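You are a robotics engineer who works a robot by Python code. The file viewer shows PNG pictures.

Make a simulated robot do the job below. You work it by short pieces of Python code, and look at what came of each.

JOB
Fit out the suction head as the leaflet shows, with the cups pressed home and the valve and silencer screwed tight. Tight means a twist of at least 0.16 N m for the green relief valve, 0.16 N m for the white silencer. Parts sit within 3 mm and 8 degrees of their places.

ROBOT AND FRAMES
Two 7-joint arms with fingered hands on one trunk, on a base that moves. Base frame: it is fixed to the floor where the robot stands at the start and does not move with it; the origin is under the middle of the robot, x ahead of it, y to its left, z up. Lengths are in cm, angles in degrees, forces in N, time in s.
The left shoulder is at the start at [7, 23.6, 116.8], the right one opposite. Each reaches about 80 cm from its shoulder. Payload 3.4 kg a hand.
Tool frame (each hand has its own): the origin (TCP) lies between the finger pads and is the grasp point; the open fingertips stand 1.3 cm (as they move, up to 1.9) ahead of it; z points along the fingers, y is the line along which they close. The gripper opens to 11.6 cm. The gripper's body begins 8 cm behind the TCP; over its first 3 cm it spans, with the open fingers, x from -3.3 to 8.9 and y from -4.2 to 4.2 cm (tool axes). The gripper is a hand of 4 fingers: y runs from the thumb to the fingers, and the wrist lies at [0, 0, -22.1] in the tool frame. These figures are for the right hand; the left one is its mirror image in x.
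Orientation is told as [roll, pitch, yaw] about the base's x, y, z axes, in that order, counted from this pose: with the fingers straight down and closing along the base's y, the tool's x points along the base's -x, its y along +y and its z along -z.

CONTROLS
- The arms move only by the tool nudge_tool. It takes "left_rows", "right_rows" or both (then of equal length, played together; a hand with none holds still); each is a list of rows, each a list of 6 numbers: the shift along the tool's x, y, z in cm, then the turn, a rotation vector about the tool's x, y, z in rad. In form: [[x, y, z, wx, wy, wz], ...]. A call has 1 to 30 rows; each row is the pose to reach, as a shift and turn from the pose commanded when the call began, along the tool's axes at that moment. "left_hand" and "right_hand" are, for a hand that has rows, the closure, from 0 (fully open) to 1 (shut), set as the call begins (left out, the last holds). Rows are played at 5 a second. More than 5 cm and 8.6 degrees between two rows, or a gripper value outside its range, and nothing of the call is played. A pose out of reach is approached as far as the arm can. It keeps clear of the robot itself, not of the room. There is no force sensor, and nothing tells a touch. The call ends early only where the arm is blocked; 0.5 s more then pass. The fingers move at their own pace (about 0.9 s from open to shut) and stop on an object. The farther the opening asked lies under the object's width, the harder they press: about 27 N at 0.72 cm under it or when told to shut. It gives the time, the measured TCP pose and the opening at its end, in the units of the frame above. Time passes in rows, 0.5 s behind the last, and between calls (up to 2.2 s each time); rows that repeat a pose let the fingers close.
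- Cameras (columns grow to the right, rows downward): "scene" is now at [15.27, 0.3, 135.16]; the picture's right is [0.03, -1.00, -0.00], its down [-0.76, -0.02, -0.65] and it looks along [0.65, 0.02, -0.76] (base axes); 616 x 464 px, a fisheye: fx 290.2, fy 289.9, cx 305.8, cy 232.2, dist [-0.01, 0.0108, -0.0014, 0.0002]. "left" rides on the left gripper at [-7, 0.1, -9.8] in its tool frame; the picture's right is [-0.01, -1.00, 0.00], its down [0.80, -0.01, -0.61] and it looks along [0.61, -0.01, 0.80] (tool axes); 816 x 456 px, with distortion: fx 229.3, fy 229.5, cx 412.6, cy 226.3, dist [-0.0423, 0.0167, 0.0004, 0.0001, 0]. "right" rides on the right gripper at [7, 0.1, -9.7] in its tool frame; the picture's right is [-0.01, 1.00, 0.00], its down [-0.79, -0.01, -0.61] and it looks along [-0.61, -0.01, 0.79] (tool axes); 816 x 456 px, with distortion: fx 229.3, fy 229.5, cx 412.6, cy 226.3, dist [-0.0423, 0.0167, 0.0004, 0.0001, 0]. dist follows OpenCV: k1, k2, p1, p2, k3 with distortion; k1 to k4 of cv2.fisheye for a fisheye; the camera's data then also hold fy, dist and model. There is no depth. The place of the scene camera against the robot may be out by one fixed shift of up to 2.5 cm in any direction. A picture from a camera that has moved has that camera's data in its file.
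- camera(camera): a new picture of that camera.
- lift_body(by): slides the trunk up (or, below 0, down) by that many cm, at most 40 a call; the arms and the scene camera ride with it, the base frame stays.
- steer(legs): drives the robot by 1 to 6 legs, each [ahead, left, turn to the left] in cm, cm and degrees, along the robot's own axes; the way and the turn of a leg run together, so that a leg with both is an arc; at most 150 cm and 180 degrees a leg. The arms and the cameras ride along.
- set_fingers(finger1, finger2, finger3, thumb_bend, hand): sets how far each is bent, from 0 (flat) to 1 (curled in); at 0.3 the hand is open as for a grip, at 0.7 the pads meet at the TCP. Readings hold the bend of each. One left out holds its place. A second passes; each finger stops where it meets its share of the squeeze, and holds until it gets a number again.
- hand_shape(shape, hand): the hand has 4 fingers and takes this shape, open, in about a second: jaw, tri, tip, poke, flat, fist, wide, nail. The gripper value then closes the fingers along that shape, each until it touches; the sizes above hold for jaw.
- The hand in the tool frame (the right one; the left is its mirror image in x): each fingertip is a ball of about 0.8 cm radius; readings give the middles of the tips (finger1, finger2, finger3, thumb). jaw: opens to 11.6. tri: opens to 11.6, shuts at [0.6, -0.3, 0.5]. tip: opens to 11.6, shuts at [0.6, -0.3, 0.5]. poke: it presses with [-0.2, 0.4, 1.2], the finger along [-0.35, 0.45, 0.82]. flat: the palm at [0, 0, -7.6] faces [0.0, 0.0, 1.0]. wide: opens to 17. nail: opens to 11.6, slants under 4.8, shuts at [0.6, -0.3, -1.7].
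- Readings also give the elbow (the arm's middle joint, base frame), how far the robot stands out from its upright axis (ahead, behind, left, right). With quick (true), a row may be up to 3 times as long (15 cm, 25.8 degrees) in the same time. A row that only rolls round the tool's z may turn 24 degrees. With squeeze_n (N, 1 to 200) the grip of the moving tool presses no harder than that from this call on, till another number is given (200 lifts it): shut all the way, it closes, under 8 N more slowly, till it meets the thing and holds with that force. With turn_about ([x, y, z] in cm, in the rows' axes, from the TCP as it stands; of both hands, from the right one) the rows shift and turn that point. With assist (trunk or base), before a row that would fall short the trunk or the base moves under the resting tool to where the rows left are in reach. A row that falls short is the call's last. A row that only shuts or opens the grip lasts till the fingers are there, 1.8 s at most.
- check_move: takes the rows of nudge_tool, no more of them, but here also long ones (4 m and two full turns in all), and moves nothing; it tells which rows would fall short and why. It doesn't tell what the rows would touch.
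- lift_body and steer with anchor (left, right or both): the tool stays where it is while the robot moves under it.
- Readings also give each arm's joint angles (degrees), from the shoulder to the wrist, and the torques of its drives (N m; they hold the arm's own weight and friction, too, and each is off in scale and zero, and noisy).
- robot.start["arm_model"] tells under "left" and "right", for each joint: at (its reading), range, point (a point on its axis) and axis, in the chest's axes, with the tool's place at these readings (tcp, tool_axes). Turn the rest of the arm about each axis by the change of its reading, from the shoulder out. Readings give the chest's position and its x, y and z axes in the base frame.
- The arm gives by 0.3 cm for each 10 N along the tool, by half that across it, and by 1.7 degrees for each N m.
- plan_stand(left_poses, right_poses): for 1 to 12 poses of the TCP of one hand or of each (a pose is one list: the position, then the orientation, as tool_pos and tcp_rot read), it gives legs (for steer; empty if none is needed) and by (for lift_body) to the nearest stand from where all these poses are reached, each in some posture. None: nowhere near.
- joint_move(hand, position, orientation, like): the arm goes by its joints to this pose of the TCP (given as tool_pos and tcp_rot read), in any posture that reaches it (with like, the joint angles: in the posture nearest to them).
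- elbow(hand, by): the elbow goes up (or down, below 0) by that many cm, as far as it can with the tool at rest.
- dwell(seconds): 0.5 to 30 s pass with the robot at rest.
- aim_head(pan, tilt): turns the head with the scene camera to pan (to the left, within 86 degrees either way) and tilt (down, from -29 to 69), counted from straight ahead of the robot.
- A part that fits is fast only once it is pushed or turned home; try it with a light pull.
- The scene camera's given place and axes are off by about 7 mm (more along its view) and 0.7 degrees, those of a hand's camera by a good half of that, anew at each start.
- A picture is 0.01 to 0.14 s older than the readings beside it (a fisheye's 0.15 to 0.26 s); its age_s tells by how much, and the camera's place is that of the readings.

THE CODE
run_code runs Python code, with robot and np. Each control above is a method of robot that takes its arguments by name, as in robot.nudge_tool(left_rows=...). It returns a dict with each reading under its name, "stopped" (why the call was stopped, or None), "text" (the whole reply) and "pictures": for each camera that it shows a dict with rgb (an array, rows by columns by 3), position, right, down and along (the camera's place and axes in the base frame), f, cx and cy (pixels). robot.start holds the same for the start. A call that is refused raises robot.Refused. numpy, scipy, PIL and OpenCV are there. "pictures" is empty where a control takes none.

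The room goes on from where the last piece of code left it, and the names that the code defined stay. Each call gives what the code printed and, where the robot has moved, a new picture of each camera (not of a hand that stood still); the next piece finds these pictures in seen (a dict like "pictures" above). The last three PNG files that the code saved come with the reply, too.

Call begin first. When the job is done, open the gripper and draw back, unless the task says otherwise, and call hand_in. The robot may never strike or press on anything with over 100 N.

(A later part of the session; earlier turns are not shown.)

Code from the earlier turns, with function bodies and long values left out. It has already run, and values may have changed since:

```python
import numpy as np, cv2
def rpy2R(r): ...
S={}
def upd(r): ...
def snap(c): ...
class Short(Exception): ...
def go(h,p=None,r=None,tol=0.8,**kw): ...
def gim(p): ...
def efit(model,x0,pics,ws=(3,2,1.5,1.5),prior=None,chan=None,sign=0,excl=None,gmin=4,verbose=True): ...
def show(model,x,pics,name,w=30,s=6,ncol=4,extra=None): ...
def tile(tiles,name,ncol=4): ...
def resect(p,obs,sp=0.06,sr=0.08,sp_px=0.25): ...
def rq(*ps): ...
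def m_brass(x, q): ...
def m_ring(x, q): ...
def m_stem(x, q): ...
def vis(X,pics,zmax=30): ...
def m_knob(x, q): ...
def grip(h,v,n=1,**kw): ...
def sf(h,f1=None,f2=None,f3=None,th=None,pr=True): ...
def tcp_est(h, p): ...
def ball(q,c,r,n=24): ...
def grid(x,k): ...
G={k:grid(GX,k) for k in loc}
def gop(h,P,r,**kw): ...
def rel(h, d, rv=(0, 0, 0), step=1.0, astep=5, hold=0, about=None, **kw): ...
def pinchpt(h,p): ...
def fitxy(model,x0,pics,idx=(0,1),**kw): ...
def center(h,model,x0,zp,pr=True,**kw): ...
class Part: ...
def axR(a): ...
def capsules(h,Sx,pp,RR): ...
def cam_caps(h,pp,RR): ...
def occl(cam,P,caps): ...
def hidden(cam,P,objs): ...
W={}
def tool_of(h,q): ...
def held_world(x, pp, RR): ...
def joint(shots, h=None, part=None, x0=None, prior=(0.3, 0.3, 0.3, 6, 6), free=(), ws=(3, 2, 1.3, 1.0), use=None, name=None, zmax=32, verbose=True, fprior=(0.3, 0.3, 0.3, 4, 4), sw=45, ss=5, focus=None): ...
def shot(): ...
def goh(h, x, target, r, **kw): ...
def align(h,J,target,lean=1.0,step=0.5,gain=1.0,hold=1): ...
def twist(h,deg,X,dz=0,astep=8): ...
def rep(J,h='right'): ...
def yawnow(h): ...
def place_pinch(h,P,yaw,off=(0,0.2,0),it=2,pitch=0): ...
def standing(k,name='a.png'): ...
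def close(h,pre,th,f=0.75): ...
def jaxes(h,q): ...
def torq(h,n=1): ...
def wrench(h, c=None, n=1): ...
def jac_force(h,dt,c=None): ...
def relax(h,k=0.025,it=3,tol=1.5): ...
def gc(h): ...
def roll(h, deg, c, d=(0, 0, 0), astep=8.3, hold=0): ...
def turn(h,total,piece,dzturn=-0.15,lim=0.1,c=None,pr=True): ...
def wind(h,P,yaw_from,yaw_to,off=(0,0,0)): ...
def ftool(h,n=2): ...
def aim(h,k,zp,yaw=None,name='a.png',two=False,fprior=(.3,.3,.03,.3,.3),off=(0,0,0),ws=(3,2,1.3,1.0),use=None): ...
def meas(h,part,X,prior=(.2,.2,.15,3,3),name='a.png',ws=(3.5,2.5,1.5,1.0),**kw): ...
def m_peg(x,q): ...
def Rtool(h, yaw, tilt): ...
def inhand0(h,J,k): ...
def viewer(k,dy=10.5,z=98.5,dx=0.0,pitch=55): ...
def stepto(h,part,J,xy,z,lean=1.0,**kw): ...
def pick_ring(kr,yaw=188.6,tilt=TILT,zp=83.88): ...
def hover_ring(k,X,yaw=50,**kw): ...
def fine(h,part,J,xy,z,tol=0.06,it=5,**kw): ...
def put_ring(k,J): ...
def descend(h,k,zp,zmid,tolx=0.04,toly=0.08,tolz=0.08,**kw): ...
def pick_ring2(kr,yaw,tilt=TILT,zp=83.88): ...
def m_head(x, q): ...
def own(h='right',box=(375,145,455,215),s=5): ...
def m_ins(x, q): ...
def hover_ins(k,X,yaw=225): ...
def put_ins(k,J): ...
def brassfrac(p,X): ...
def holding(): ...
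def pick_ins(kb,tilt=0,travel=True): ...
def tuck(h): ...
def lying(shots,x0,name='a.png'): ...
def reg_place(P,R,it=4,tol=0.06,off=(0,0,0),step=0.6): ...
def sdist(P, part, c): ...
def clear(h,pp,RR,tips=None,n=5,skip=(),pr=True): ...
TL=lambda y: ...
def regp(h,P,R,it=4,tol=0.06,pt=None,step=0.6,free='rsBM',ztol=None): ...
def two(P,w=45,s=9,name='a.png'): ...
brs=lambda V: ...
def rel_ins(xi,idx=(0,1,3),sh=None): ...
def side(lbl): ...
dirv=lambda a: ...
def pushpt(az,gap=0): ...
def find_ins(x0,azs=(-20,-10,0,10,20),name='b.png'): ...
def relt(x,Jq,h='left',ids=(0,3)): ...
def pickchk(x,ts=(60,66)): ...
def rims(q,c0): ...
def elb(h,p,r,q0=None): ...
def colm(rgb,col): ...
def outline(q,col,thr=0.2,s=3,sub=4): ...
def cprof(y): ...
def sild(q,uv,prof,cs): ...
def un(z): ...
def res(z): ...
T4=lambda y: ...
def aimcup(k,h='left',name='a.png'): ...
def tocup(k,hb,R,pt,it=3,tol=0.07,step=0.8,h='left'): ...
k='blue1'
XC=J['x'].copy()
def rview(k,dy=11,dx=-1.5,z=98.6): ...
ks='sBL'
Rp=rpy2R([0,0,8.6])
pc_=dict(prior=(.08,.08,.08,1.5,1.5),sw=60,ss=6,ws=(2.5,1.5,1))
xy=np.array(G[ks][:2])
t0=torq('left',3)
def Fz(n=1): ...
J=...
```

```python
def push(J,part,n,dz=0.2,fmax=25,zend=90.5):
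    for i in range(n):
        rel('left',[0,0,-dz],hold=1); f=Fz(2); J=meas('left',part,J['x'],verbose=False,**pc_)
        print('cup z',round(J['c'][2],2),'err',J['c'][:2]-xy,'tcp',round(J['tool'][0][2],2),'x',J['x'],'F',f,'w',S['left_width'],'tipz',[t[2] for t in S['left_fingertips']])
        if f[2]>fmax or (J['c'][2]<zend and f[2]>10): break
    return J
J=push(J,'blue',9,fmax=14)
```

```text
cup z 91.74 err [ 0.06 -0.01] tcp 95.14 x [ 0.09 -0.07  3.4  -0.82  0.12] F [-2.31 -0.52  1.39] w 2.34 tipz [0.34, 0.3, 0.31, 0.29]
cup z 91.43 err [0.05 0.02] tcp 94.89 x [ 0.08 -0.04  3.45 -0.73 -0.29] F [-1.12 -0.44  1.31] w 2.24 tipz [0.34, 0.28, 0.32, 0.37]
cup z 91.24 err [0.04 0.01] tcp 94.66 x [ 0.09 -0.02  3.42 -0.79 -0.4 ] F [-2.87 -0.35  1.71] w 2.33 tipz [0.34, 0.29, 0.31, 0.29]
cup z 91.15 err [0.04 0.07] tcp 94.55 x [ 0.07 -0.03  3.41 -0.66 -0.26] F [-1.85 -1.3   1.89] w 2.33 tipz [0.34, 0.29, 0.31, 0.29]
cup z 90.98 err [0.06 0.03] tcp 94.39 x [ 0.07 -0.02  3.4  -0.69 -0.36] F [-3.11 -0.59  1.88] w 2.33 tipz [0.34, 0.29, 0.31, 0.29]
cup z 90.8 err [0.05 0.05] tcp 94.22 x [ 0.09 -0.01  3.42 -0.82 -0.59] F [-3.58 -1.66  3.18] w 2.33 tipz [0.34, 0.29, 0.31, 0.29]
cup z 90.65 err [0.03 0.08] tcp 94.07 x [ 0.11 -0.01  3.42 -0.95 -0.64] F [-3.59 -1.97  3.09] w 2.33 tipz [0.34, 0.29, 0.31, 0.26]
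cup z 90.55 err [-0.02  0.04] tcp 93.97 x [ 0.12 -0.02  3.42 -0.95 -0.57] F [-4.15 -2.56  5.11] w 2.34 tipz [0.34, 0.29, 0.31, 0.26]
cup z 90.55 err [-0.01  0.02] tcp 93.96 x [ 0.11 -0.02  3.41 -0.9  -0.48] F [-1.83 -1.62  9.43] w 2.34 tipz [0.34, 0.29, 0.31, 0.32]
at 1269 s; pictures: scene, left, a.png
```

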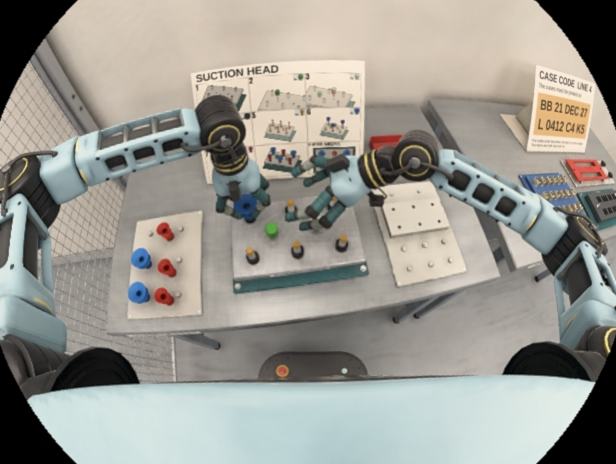

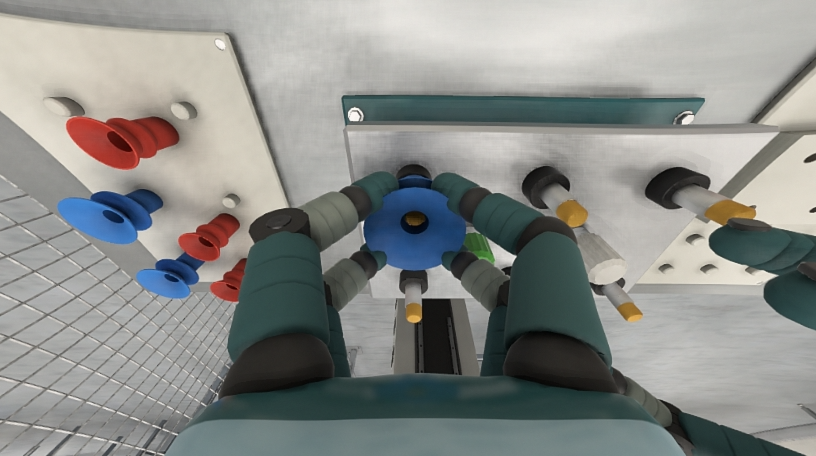

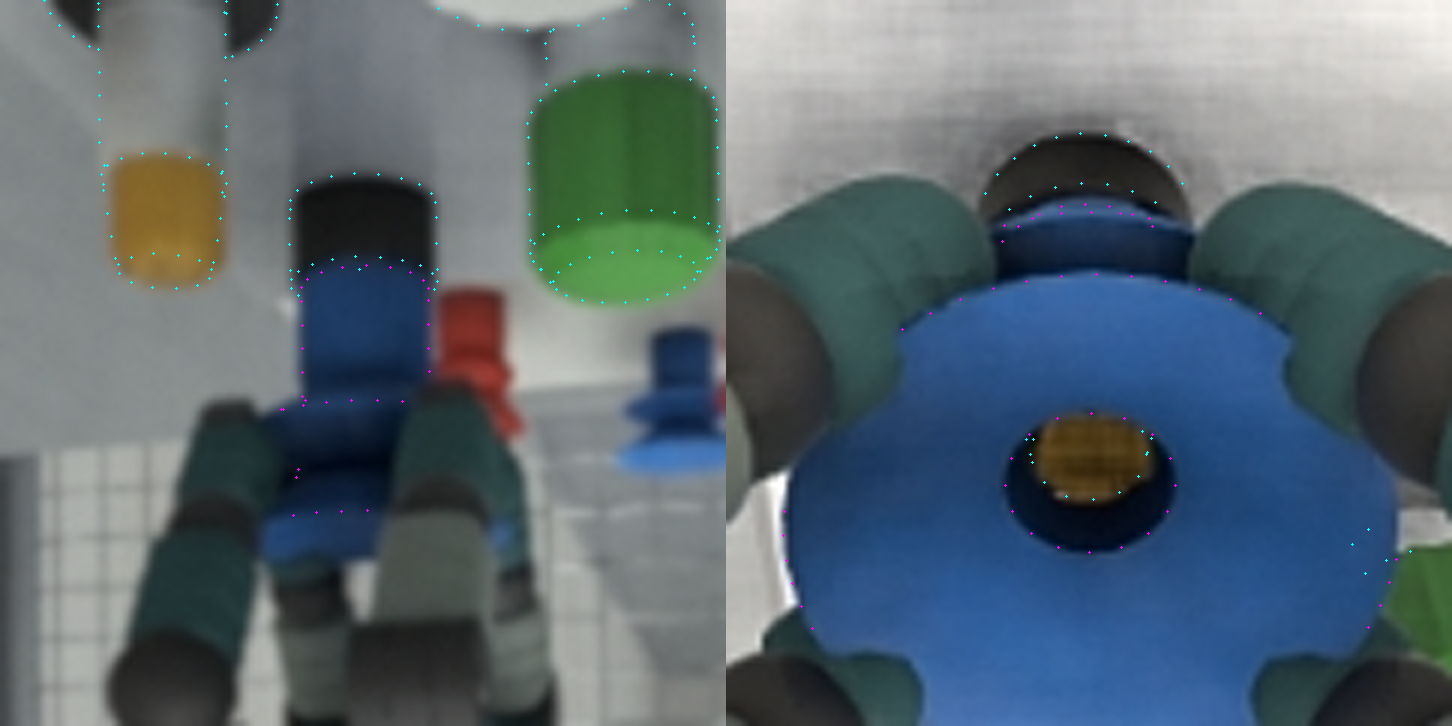

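```python
J=push(J,'blue',5,fmax=23,zend=0)
```

```text
cup z 90.56 err [-0.02  0.04] tcp 93.93 x [ 0.12  0.02  3.38 -1.04 -0.78] F [-3.47  0.63 16.8 ] w 2.39 tipz [0.34, 0.29, 0.31, 0.32]
cup z 90.57 err [-0.01  0.03] tcp 93.92 x [ 0.11  0.02  3.35 -0.98 -0.6 ] F [-3.77  1.13 19.23] w 2.46 tipz [0.34, 0.23, 0.25, 0.32]
cup z 90.6 err [0.03 0.03] tcp 93.91 x [ 0.09  0.02  3.32 -0.95 -0.34] F [-4.02  1.85 25.05] w 2.44 tipz [0.34, 0.23, 0.18, 0.32]
at 1273 s; pictures: scene, a.png
```

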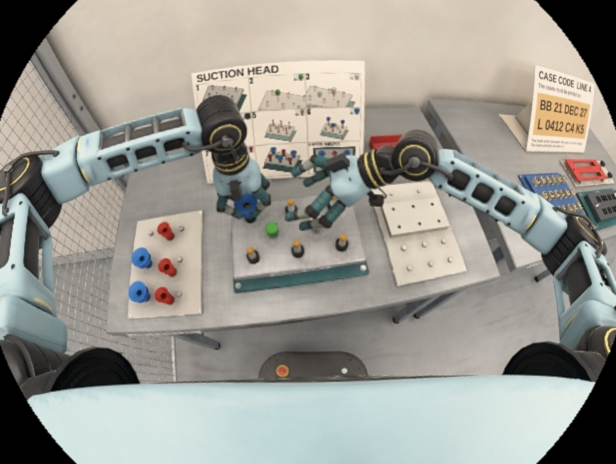

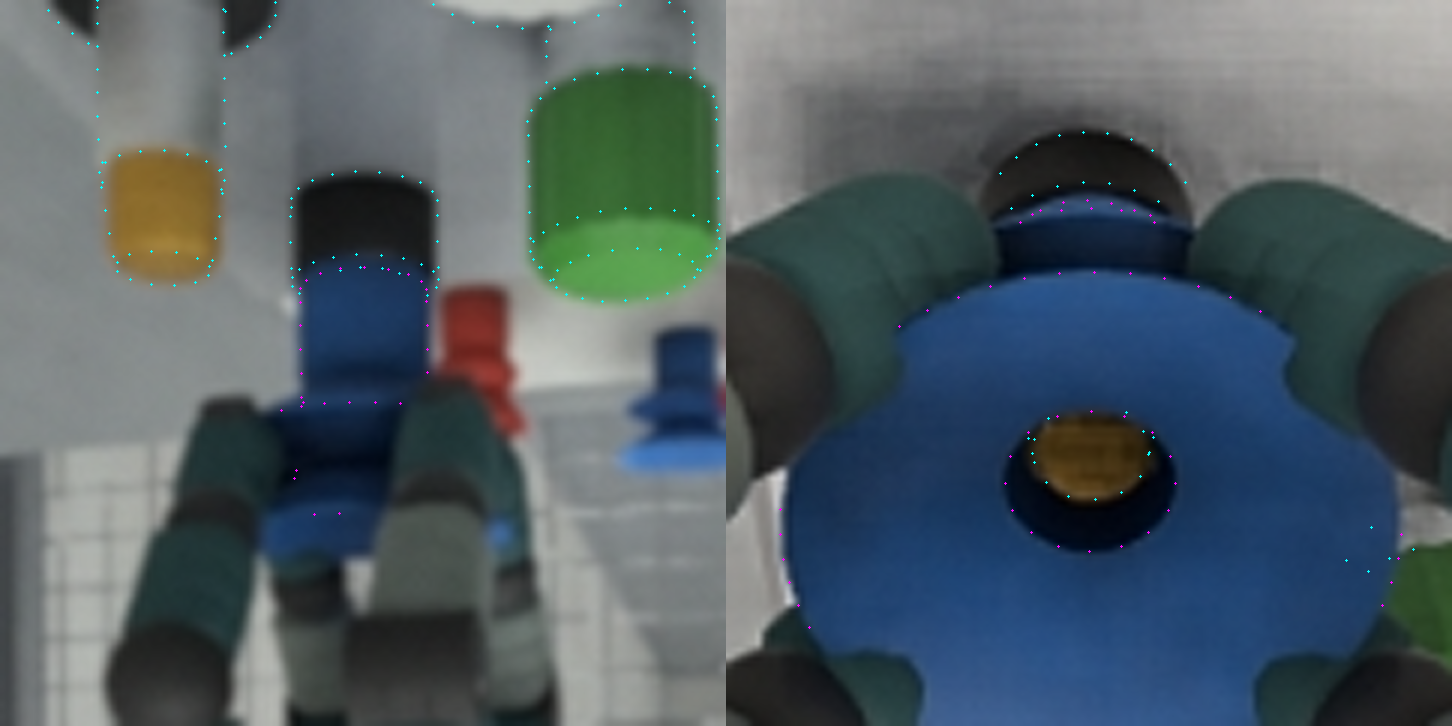

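```python
rel('left',[0,0,0.75],step=0.2,hold=1); print(Fz(2))
for i in range(5):
    rel('left',[0,0,0.12],hold=1); f=Fz(2); J=meas('left','blue',J['x'],verbose=False,**pc_)
    print('cup z',round(J['c'][2],2),'err',J['c'][:2]-xy,'tcp',round(J['tool'][0][2],2),'x',J['x'],'F',f,'w',S['left_width'])
    if f[2]<-4.5 or J['c'][2]>90.75: break
```

```text
[-4.44  0.27  8.97]
cup z 90.61 err [0.02 0.04] tcp 93.96 x [ 0.1   0.02  3.35 -0.98 -0.44] F [-3.88  0.01  6.57] w 2.43
cup z 90.61 err [0.01 0.03] tcp 93.98 x [ 0.1   0.02  3.37 -0.97 -0.43] F [-5.12 -0.43  1.72] w 2.42
cup z 90.58 err [-0.    0.03] tcp 93.99 x [ 0.11 -0.01  3.41 -0.85 -0.46] F [-4.15 -1.98 -0.68] w 2.39
cup z 90.58 err [0.   0.02] tcp 94.0 x [ 0.11 -0.02  3.42 -0.83 -0.28] F [-3.36 -1.4  -3.43] w 2.38
cup z 90.59 err [0.   0.02] tcp 94.01 x [ 0.11 -0.02  3.42 -0.83 -0.31] F [-5.12 -1.24 -5.13] w 2.37
at 1280 s; pictures: scene, a.png
```

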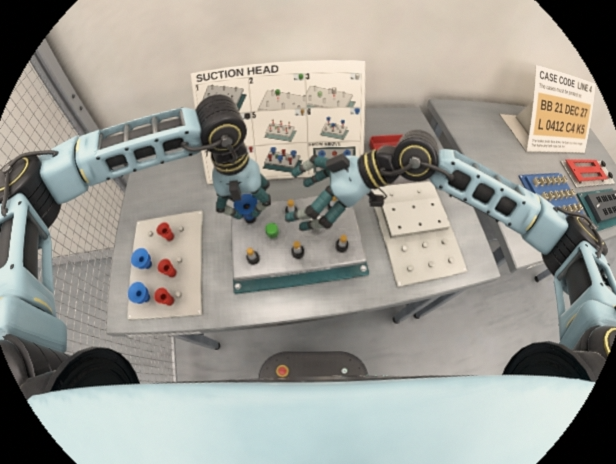

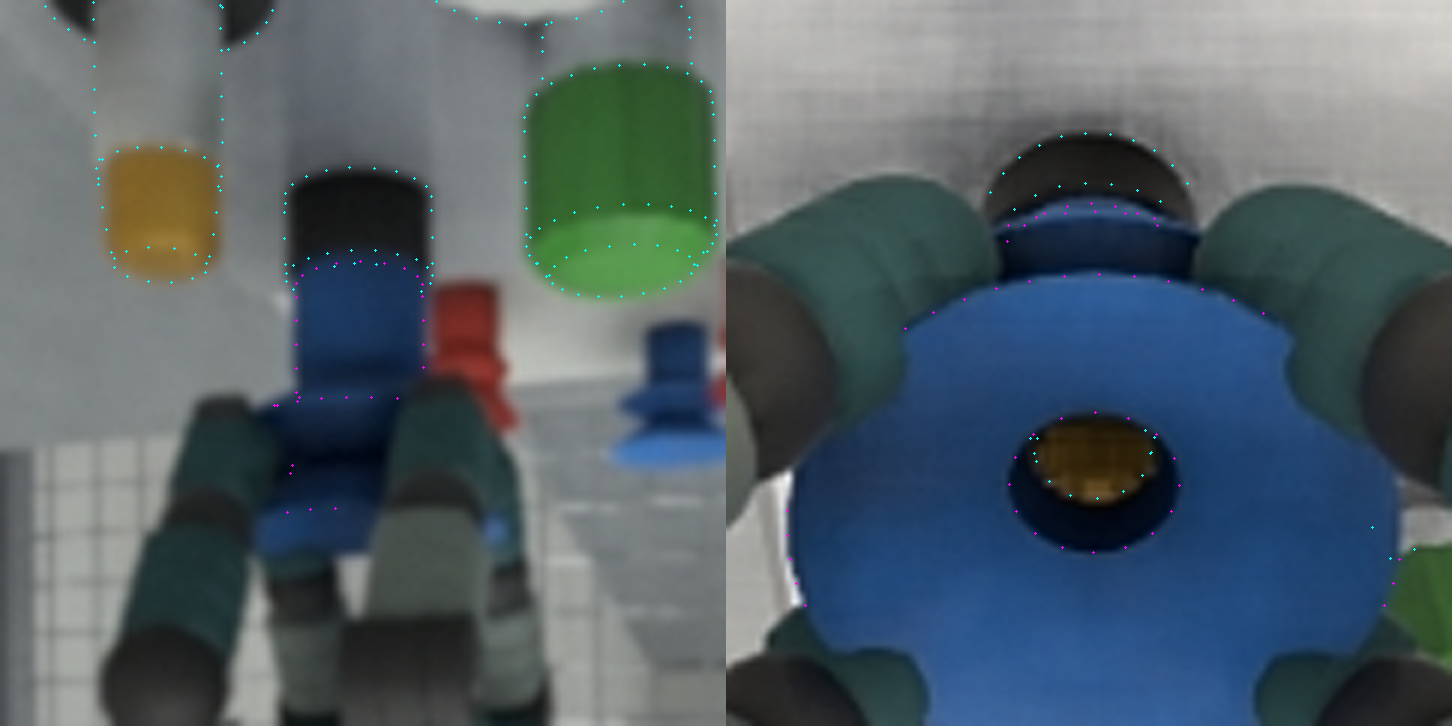

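```python
rel('left',[-0.13,-0.03,0],hold=1); print(Fz(2))
for i in range(2):
    rel('left',[0,0,0.1],hold=1); f=Fz(2); J=meas('left','blue',J['x'],verbose=False,**pc_)
    print('cup z',round(J['c'][2],2),'err',J['c'][:2]-xy,'tcp',round(J['tool'][0][2],2),'x',J['x'],'F',f,'w',S['left_width'])
    if f[2]<-7 or J['c'][2]>90.75: break
```

```text
[-2.46 -1.23 -6.11]
cup z 90.86 err [0.03 0.04] tcp 94.34 x [ 0.08 -0.01  3.47 -0.67 -0.35] F [-0.64  0.15  1.19] w 2.21
at 1282 s; pictures: scene, left, a.png
```

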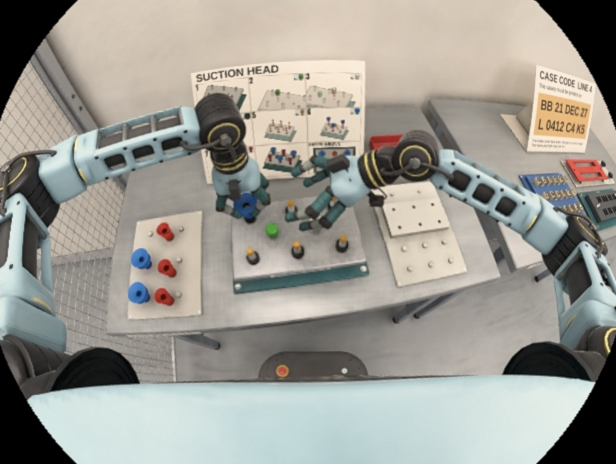

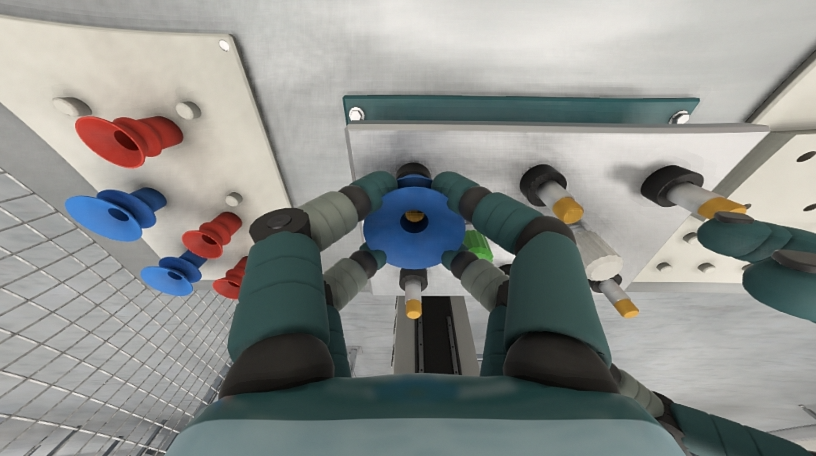

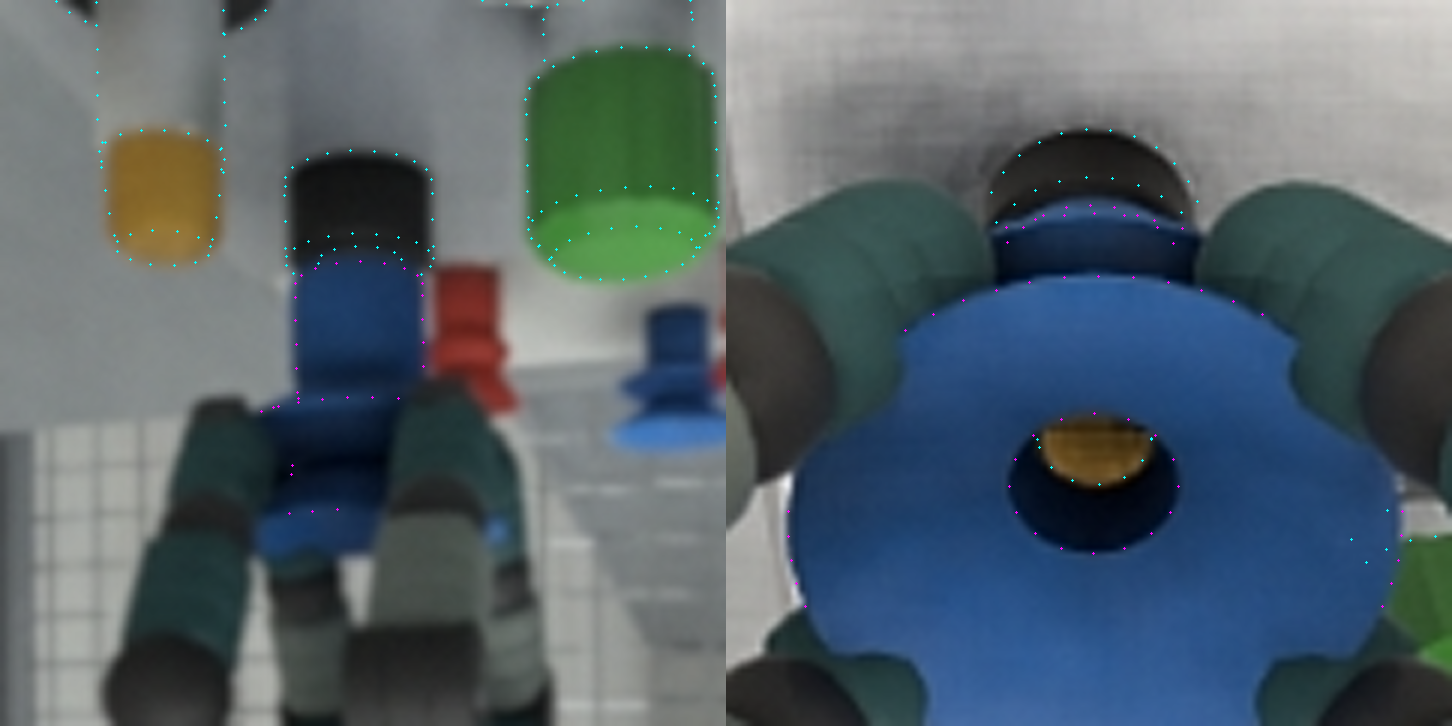

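```python
J=push(J,'blue',7,dz=0.1,fmax=24,zend=0); J=push(J,'blue',4,dz=0.2,fmax=24,zend=0)
```

```text
cup z 90.79 err [0.02 0.06] tcp 94.27 x [ 0.09  0.01  3.49 -0.74 -0.59] F [-0.4   0.23  1.4 ] w 2.21 tipz [0.32, 0.29, 0.34, 0.24]
cup z 90.69 err [0.01 0.09] tcp 94.17 x [ 0.09 -0.    3.48 -0.75 -0.55] F [-0.54 -0.59  0.94] w 2.21 tipz [0.32, 0.29, 0.34, 0.24]
cup z 90.51 err [-0.01  0.09] tcp 94.01 x [ 0.1  -0.    3.49 -0.79 -0.53] F [-0.35  0.01  1.78] w 2.21 tipz [0.3, 0.29, 0.34, 0.24]
cup z 90.5 err [-0.01  0.09] tcp 93.99 x [ 0.1   0.    3.49 -0.77 -0.6 ] F [-0.47  0.14  2.23] w 2.21 tipz [0.3, 0.29, 0.34, 0.24]
cup z 90.5 err [0.01 0.06] tcp 93.95 x [ 0.11  0.    3.44 -0.87 -0.51] F [-2.04  0.03  3.91] w 2.33 tipz [0.3, 0.33, 0.34, 0.35]
cup z 90.51 err [0.   0.05] tcp 93.95 x [ 0.1  -0.01  3.44 -0.76 -0.3 ] F [-0.89  0.55  5.13] w 2.31 tipz [0.3, 0.33, 0.34, 0.35]
cup z 90.52 err [0.01 0.05] tcp 93.94 x [ 0.1  -0.03  3.43 -0.67 -0.11] F [-0.42 -0.67  7.4 ] w 2.32 tipz [0.3, 0.33, 0.34, 0.3]
cup z 90.49 err [0.01 0.06] tcp 93.92 x [ 0.11 -0.03  3.42 -0.8  -0.12] F [-0.29 -0.15 11.53] w 2.37 tipz [0.3, 0.33, 0.34, 0.3]
cup z 90.52 err [0.01 0.04] tcp 93.91 x [ 0.13 -0.02  3.39 -1.2  -0.37] F [-0.   -0.15 16.93] w 2.32 tipz [0.3, 0.15, 0.19, 0.3]
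cup z 90.52 err [-0.02  0.02] tcp 93.89 x [ 0.12 -0.02  3.36 -1.22 -0.11] F [ 1.36  0.55 21.96] w 2.41 tipz [0.3, 0.15, 0.19, 0.28]
cup z 90.52 err [0.   0.02] tcp 93.88 x [ 0.11 -0.01  3.36 -1.15 -0.23] F [ 0.39  0.8  24.75] w 2.41 tipz [0.3, 0.15, 0.19, 0.28]
at 1296 s; pictures: scene, left, a.png
```

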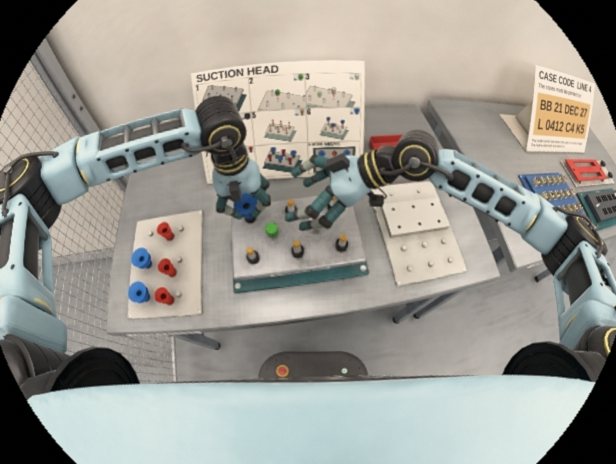

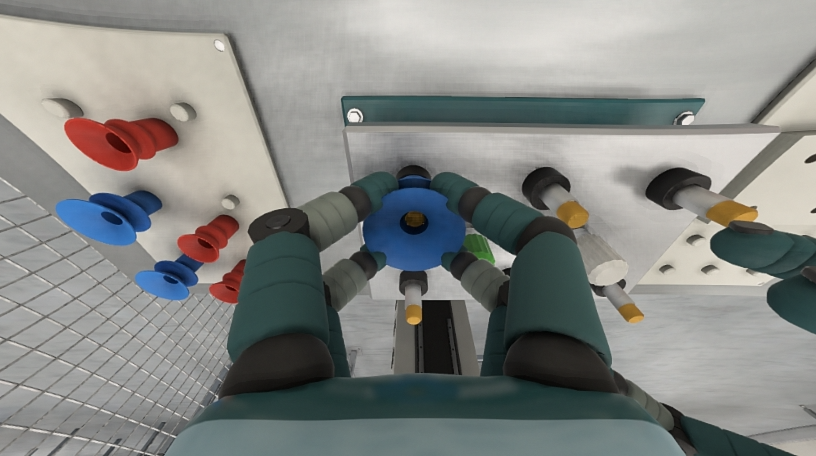

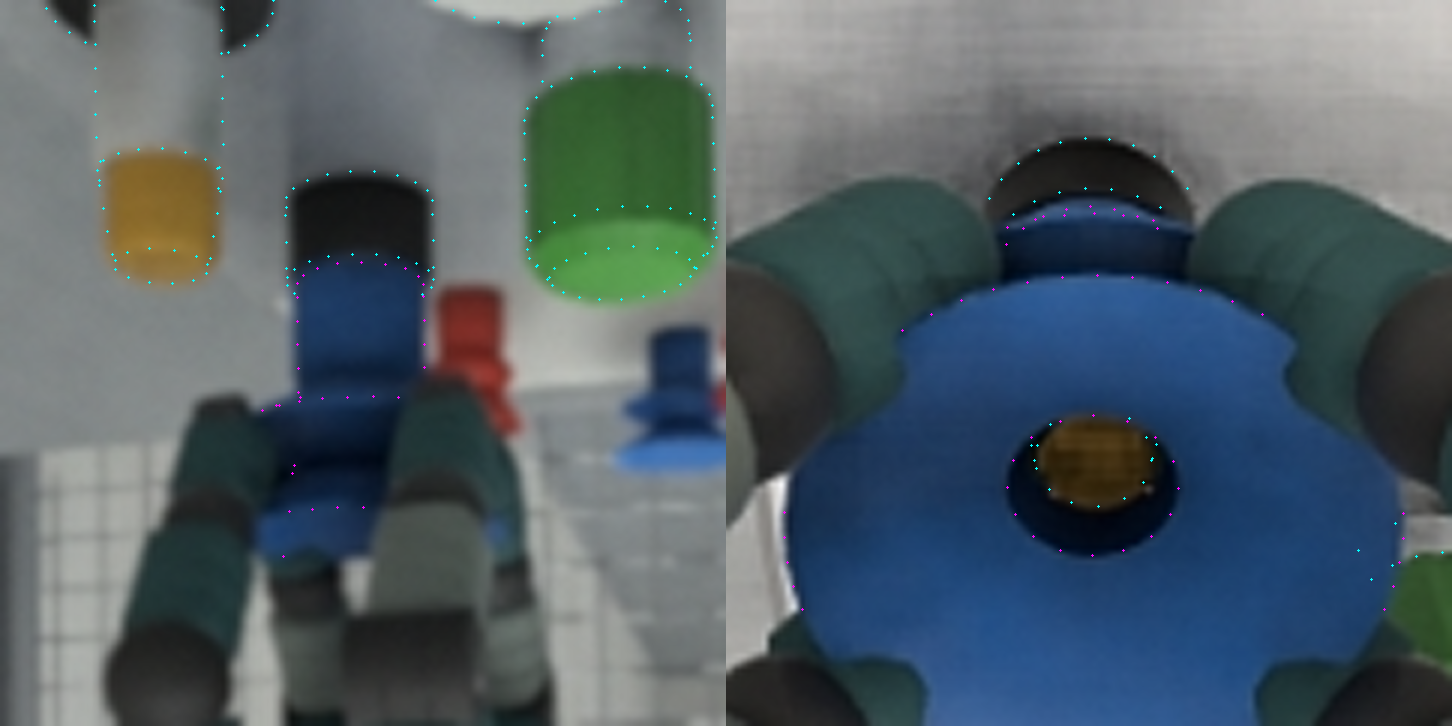

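```python
def pull(J,part,up0,fl=-3.0,dz=0.08,n=9):
    rel('left',[0,0,up0],step=0.2,hold=1); print(Fz(2)); z0=J['c'][2]
    for i in range(n):
        rel('left',[0,0,dz],hold=1); f=Fz(2); J=meas('left',part,J['x'],verbose=False,**pc_)
        print('cup z',round(J['c'][2],2),'err',J['c'][:2]-xy,'tcp',round(J['tool'][0][2],2),'F',f,'w',S['left_width'])
        if f[2]<fl or J['c'][2]>z0+0.2: break
    return J,f
J,f=pull(J,'blue',1.0)
```

```text
[0.7  0.31 1.99]
cup z 90.54 err [0.02 0.02] tcp 93.97 F [-0.4   0.35  1.11] w 2.29
cup z 90.56 err [0.03 0.03] tcp 94.01 F [-0.54 -0.02  0.09] w 2.29
cup z 90.62 err [0.03 0.05] tcp 94.05 F [-0.65 -0.84 -0.66] w 2.29
cup z 90.75 err [0.03 0.03] tcp 94.18 F [-0.56 -0.57 -0.89] w 2.29
at 1302 s; pictures: scene, left, a.png
```

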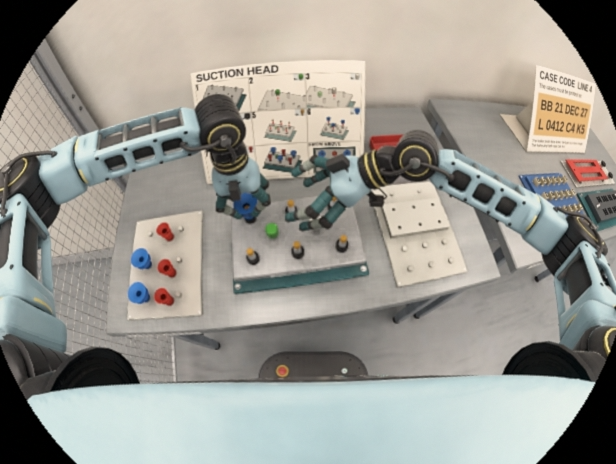

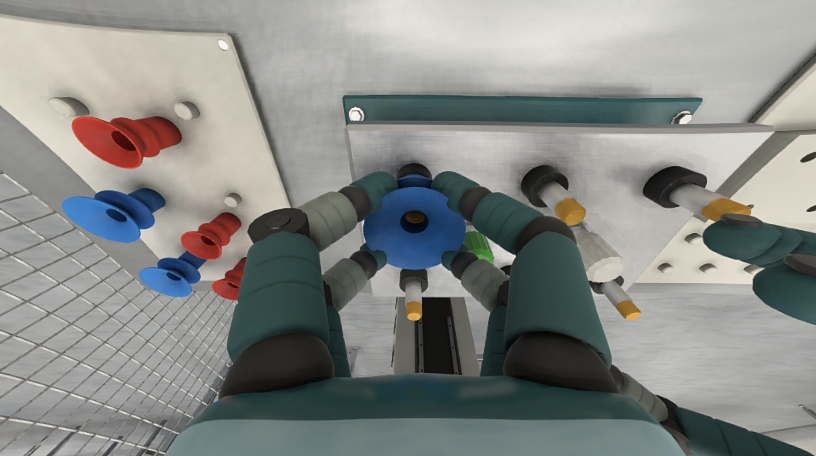

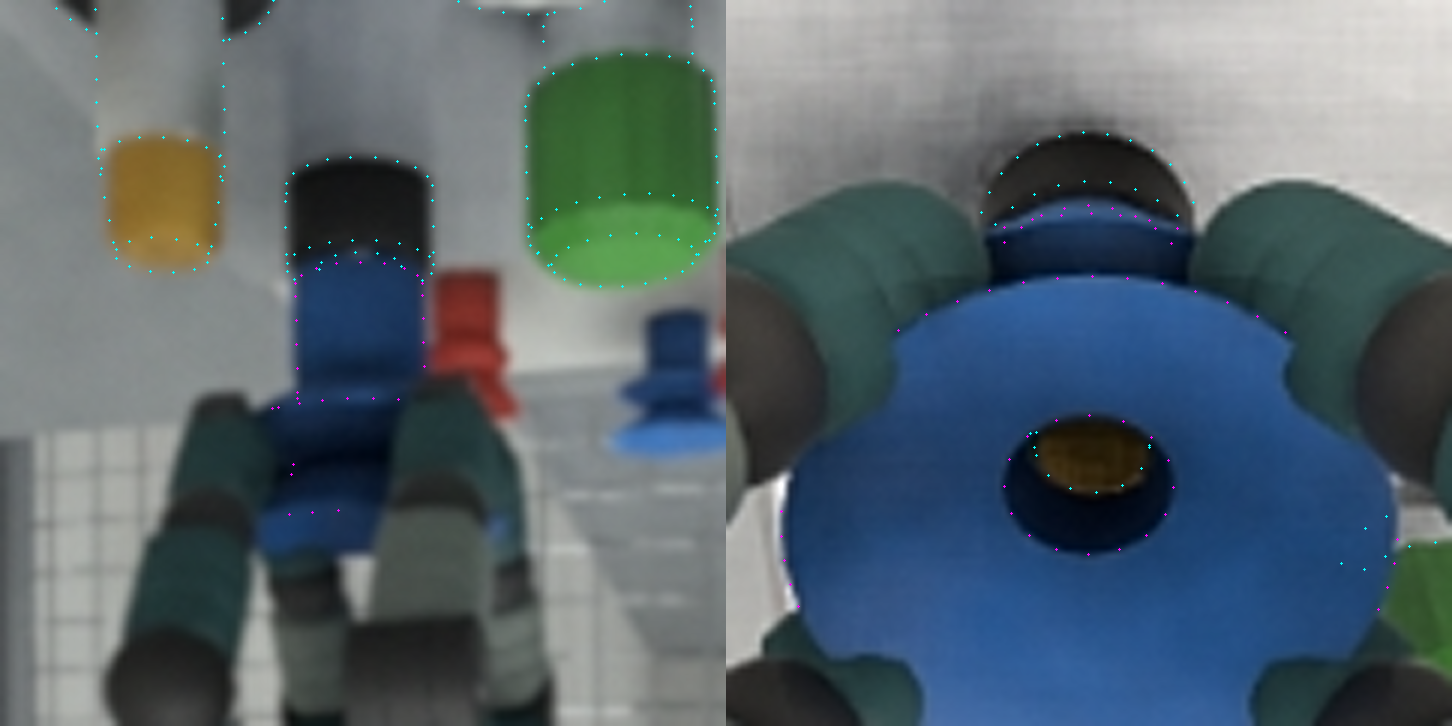

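```python
J=stepto('left','blue',J,xy,92.3,lean=0,**pc_); J=stepto('left','blue',J,xy,93.9,lean=0,**pc_)
J=fine('left','blue',J,xy,93.8,tol=0.06,it=4,**pc_); t0=torq('left',3)
for z in (92.9,92.1,91.3,90.8):
    J=stepto('left','blue',J,xy,z,lean=0,**pc_); f=Fz(); print('   F',f)
    if J['c'][2]>z+0.25 or f[2]>8: raise Short('caught')
J=push(J,'blue',9,dz=0.2,fmax=23,zend=0)
J,f=pull(J,'blue',0.9)
```

```text
z 92.2 err [ 0.03 -0.03] lean [-0.22  0.44] x [ 0.07 -0.07  3.44 -0.66  0.63] F [-0.   -0.29  0.03] tq [11.96, 0.58, 7.01, -0.11]
z 93.84 err [-0.02 -0.01] lean [-0.19  0.26] x [ 0.08 -0.06  3.45 -0.69  0.48] F [ 0.48 -0.32  0.08] tq [11.53, -0.8, 6.96, -0.04]
z 93.87 err [-0.01 -0.01] lean [-0.13  0.15] x [ 0.08 -0.06  3.45 -0.73  0.38] F [ 0.07 -0.4  -0.02] tq [11.54, -0.5, 6.64, -0.08]
z 92.92 err [-0.09  0.02] lean [-0.02 -0.09] x [ 0.1  -0.04  3.46 -0.83  0.15] F [-0.36 -0.02  0.03] tq [10.96, 0.24, 6.56, 0.32]
   F [-0.3   0.25  0.73]
z 92.1 err [-0.08  0.02] lean [ 0.03 -0.11] x [ 0.11 -0.04  3.46 -0.87  0.09] F [-0.43 -0.09 -0.03] tq [10.8, 0.63, 6.72, 0.41]
   F [-0.29  0.18  0.58]
z 91.41 err [ 0.06 -0.  ] lean [0.21 0.07] x [ 0.09 -0.05  3.41 -0.98  0.24] F [-2.33 -0.33 -0.01] tq [10.83, -0.21, 6.44, -1.39]
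   F [-2.41 -0.05  2.58]
z 90.75 err [0.05 0.02] lean [ 0.22 -0.24] x [ 0.08 -0.03  3.43 -0.96 -0.1 ] F [-1.77 -0.41 -0.02] tq [10.89, 0.12, 6.32, -0.36]
   F [-1.64 -0.07  2.12]
cup z 90.55 err [-0.02  0.04] tcp 93.98 x [ 0.1   0.    3.43 -1.08 -0.56] F [-0.46 -0.1   3.25] w 2.23 tipz [0.3, 0.23, 0.28, 0.28]
cup z 90.55 err [-0.03  0.04] tcp 93.97 x [ 0.11  0.01  3.42 -1.17 -0.57] F [-0.37  0.37  6.3 ] w 2.24 tipz [0.3, 0.23, 0.28, 0.28]
cup z 90.54 err [-0.02  0.04] tcp 93.96 x [ 0.1   0.02  3.41 -1.13 -0.61] F [-0.11  0.77  9.45] w 2.25 tipz [0.3, 0.23, 0.28, 0.28]
cup z 90.54 err [-0.01  0.06] tcp 93.94 x [ 0.11  0.02  3.4  -1.21 -0.59] F [-0.5   0.28 16.92] w 2.3 tipz [0.3, 0.23, 0.28, 0.28]
cup z 90.54 err [-0.01  0.04] tcp 93.92 x [ 0.13  0.02  3.38 -1.38 -0.4 ] F [-0.75  1.78 21.46] w 2.3 tipz [0.3, 0.19, 0.23, 0.28]
cup z 90.53 err [-0.01  0.04] tcp 93.91 x [ 0.14  0.01  3.37 -1.43 -0.35] F [-2.22  1.2  24.14] w 2.31 tipz [0.3, 0.19, 0.23, 0.28]
[-1.03  0.34  2.17]
cup z 90.52 err [-0.07  0.03] tcp 93.97 F [-0.52 -0.04  1.05] w 2.2
cup z 90.52 err [-0.04  0.05] tcp 93.98 F [-2.65 -0.38 -0.97] w 2.2
cup z 90.53 err [-0.03  0.05] tcp 93.98 F [-2.97 -0.33 -1.21] w 2.2
cup z 90.53 err [-0.03  0.06] tcp 93.99 F [-3.04 -0.5  -3.42] w 2.2
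at 1322 s; pictures: scene, a.png
```

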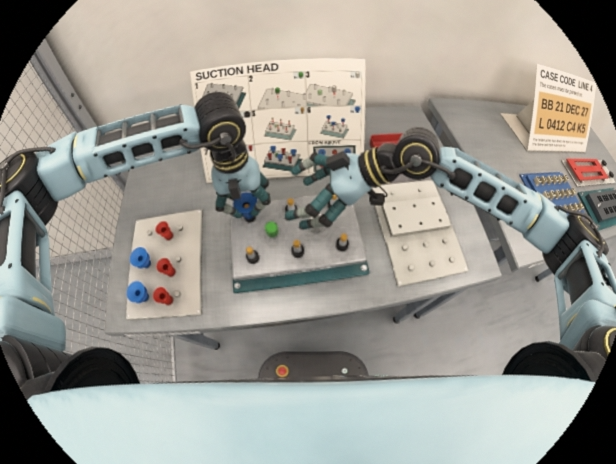

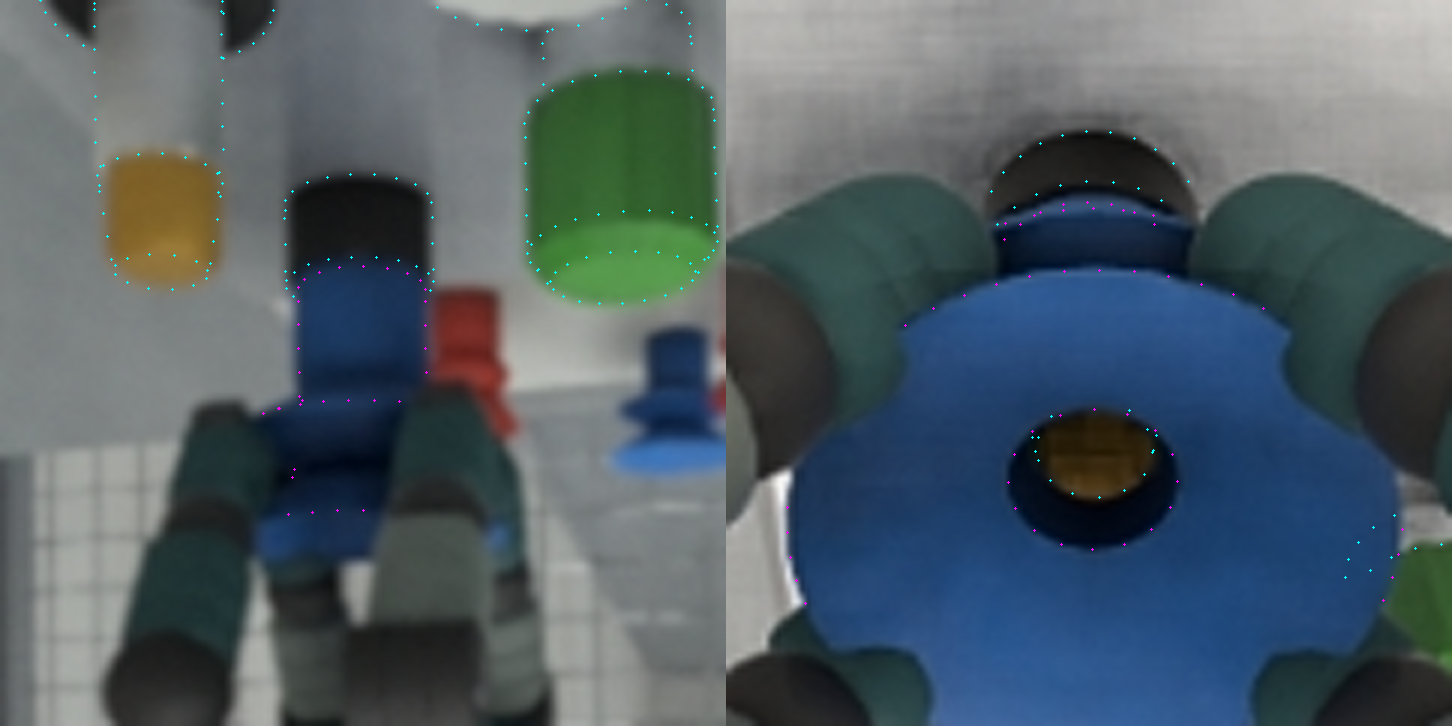

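```python
for i in range(3):
    rel('left',[-0.08,-0.01,0],hold=1); f=Fz(3); J=meas('left','blue',J['x'],verbose=False,**pc_)
    print('cup z',round(J['c'][2],2),'err',J['c'][:2]-xy,'tcp',round(J['tool'][0][2],2),'F',f,'w',S['left_width'])
    if f[0]>-0.3: break
```

```text
cup z 90.52 err [-0.05  0.06] tcp 93.99 F [-1.48 -0.55 -4.74] w 2.2
cup z 90.52 err [-0.05  0.05] tcp 93.98 F [ 0.21 -0.47 -5.27] w 2.25
at 1326 s; pictures: scene, a.png
```

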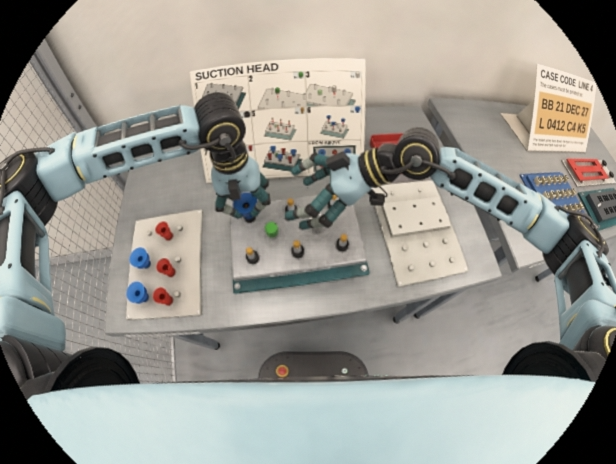

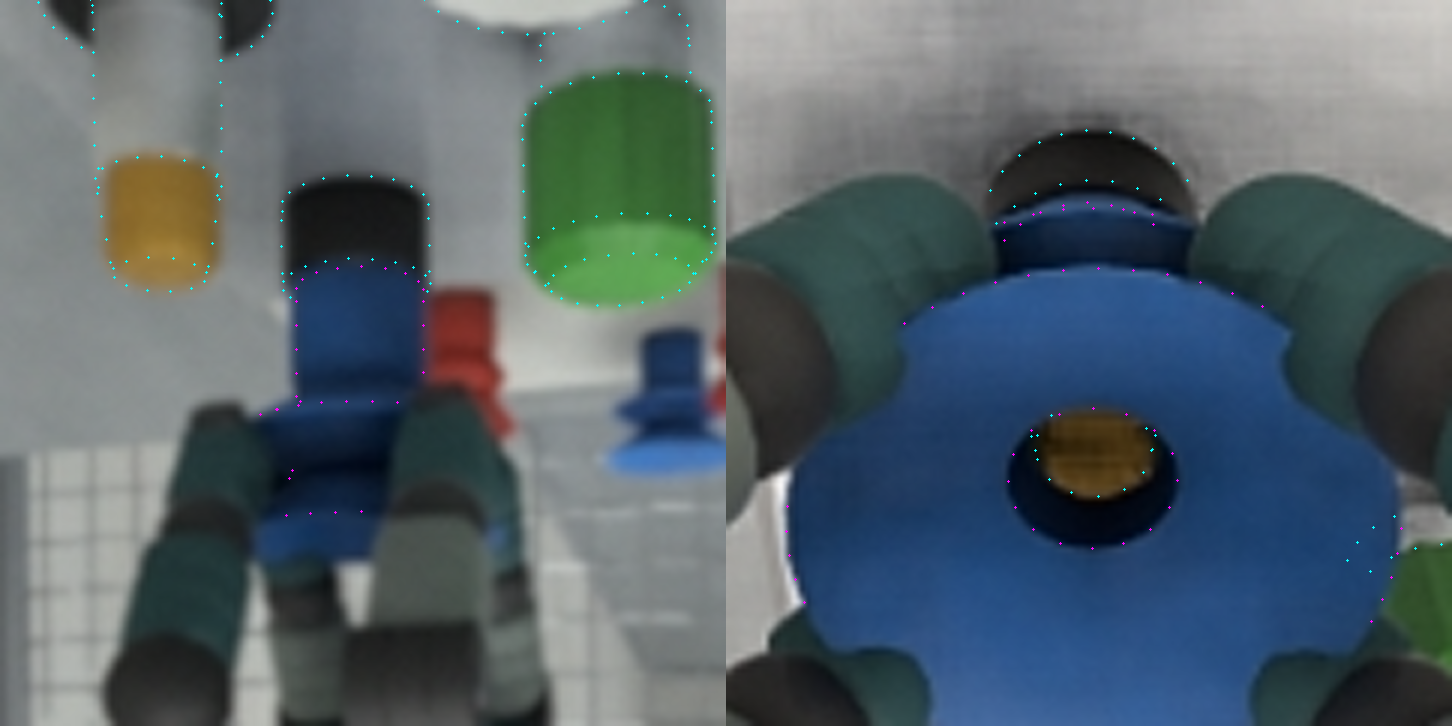

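```python
rel('left',[0.08,0,-0.4],step=0.15,hold=1); print(Fz(2))
grip('left',0.75,1); grip('left',0.53,2); rel('left',[0,0,5],step=0.7,hold=1)
W['c'+ks]=('blue',[*xy,90.48])
J=joint([shot()],free=['c'+ks],name='a.png',fprior=(.1,.1,.2,2,2),sw=60,ss=6)
```

```text
[-0.32  0.42  3.16]
0.75 w 2.71 [0.63, 0.63, 0.64, 0.62] [[-1.88, 1.88, 0.47], [1.91, 1.94, 0.3], [1.93, -1.79, 0.28], [-1.92, -1.82, 0.27]]
0.53 w 5.49 [0.51, 0.51, 0.51, 0.5] [[-1.89, 3.59, 0.5], [1.9, 3.48, 0.57], [1.93, -3.57, 0.51], [-1.87, -3.53, 0.37]]
csBL [66.34  5.19 90.5 ] lean [ 0.22 -0.85] sd [0.01 0.02 0.01 0.19 0.25]
at 1332 s; pictures: scene, left, a.png
```

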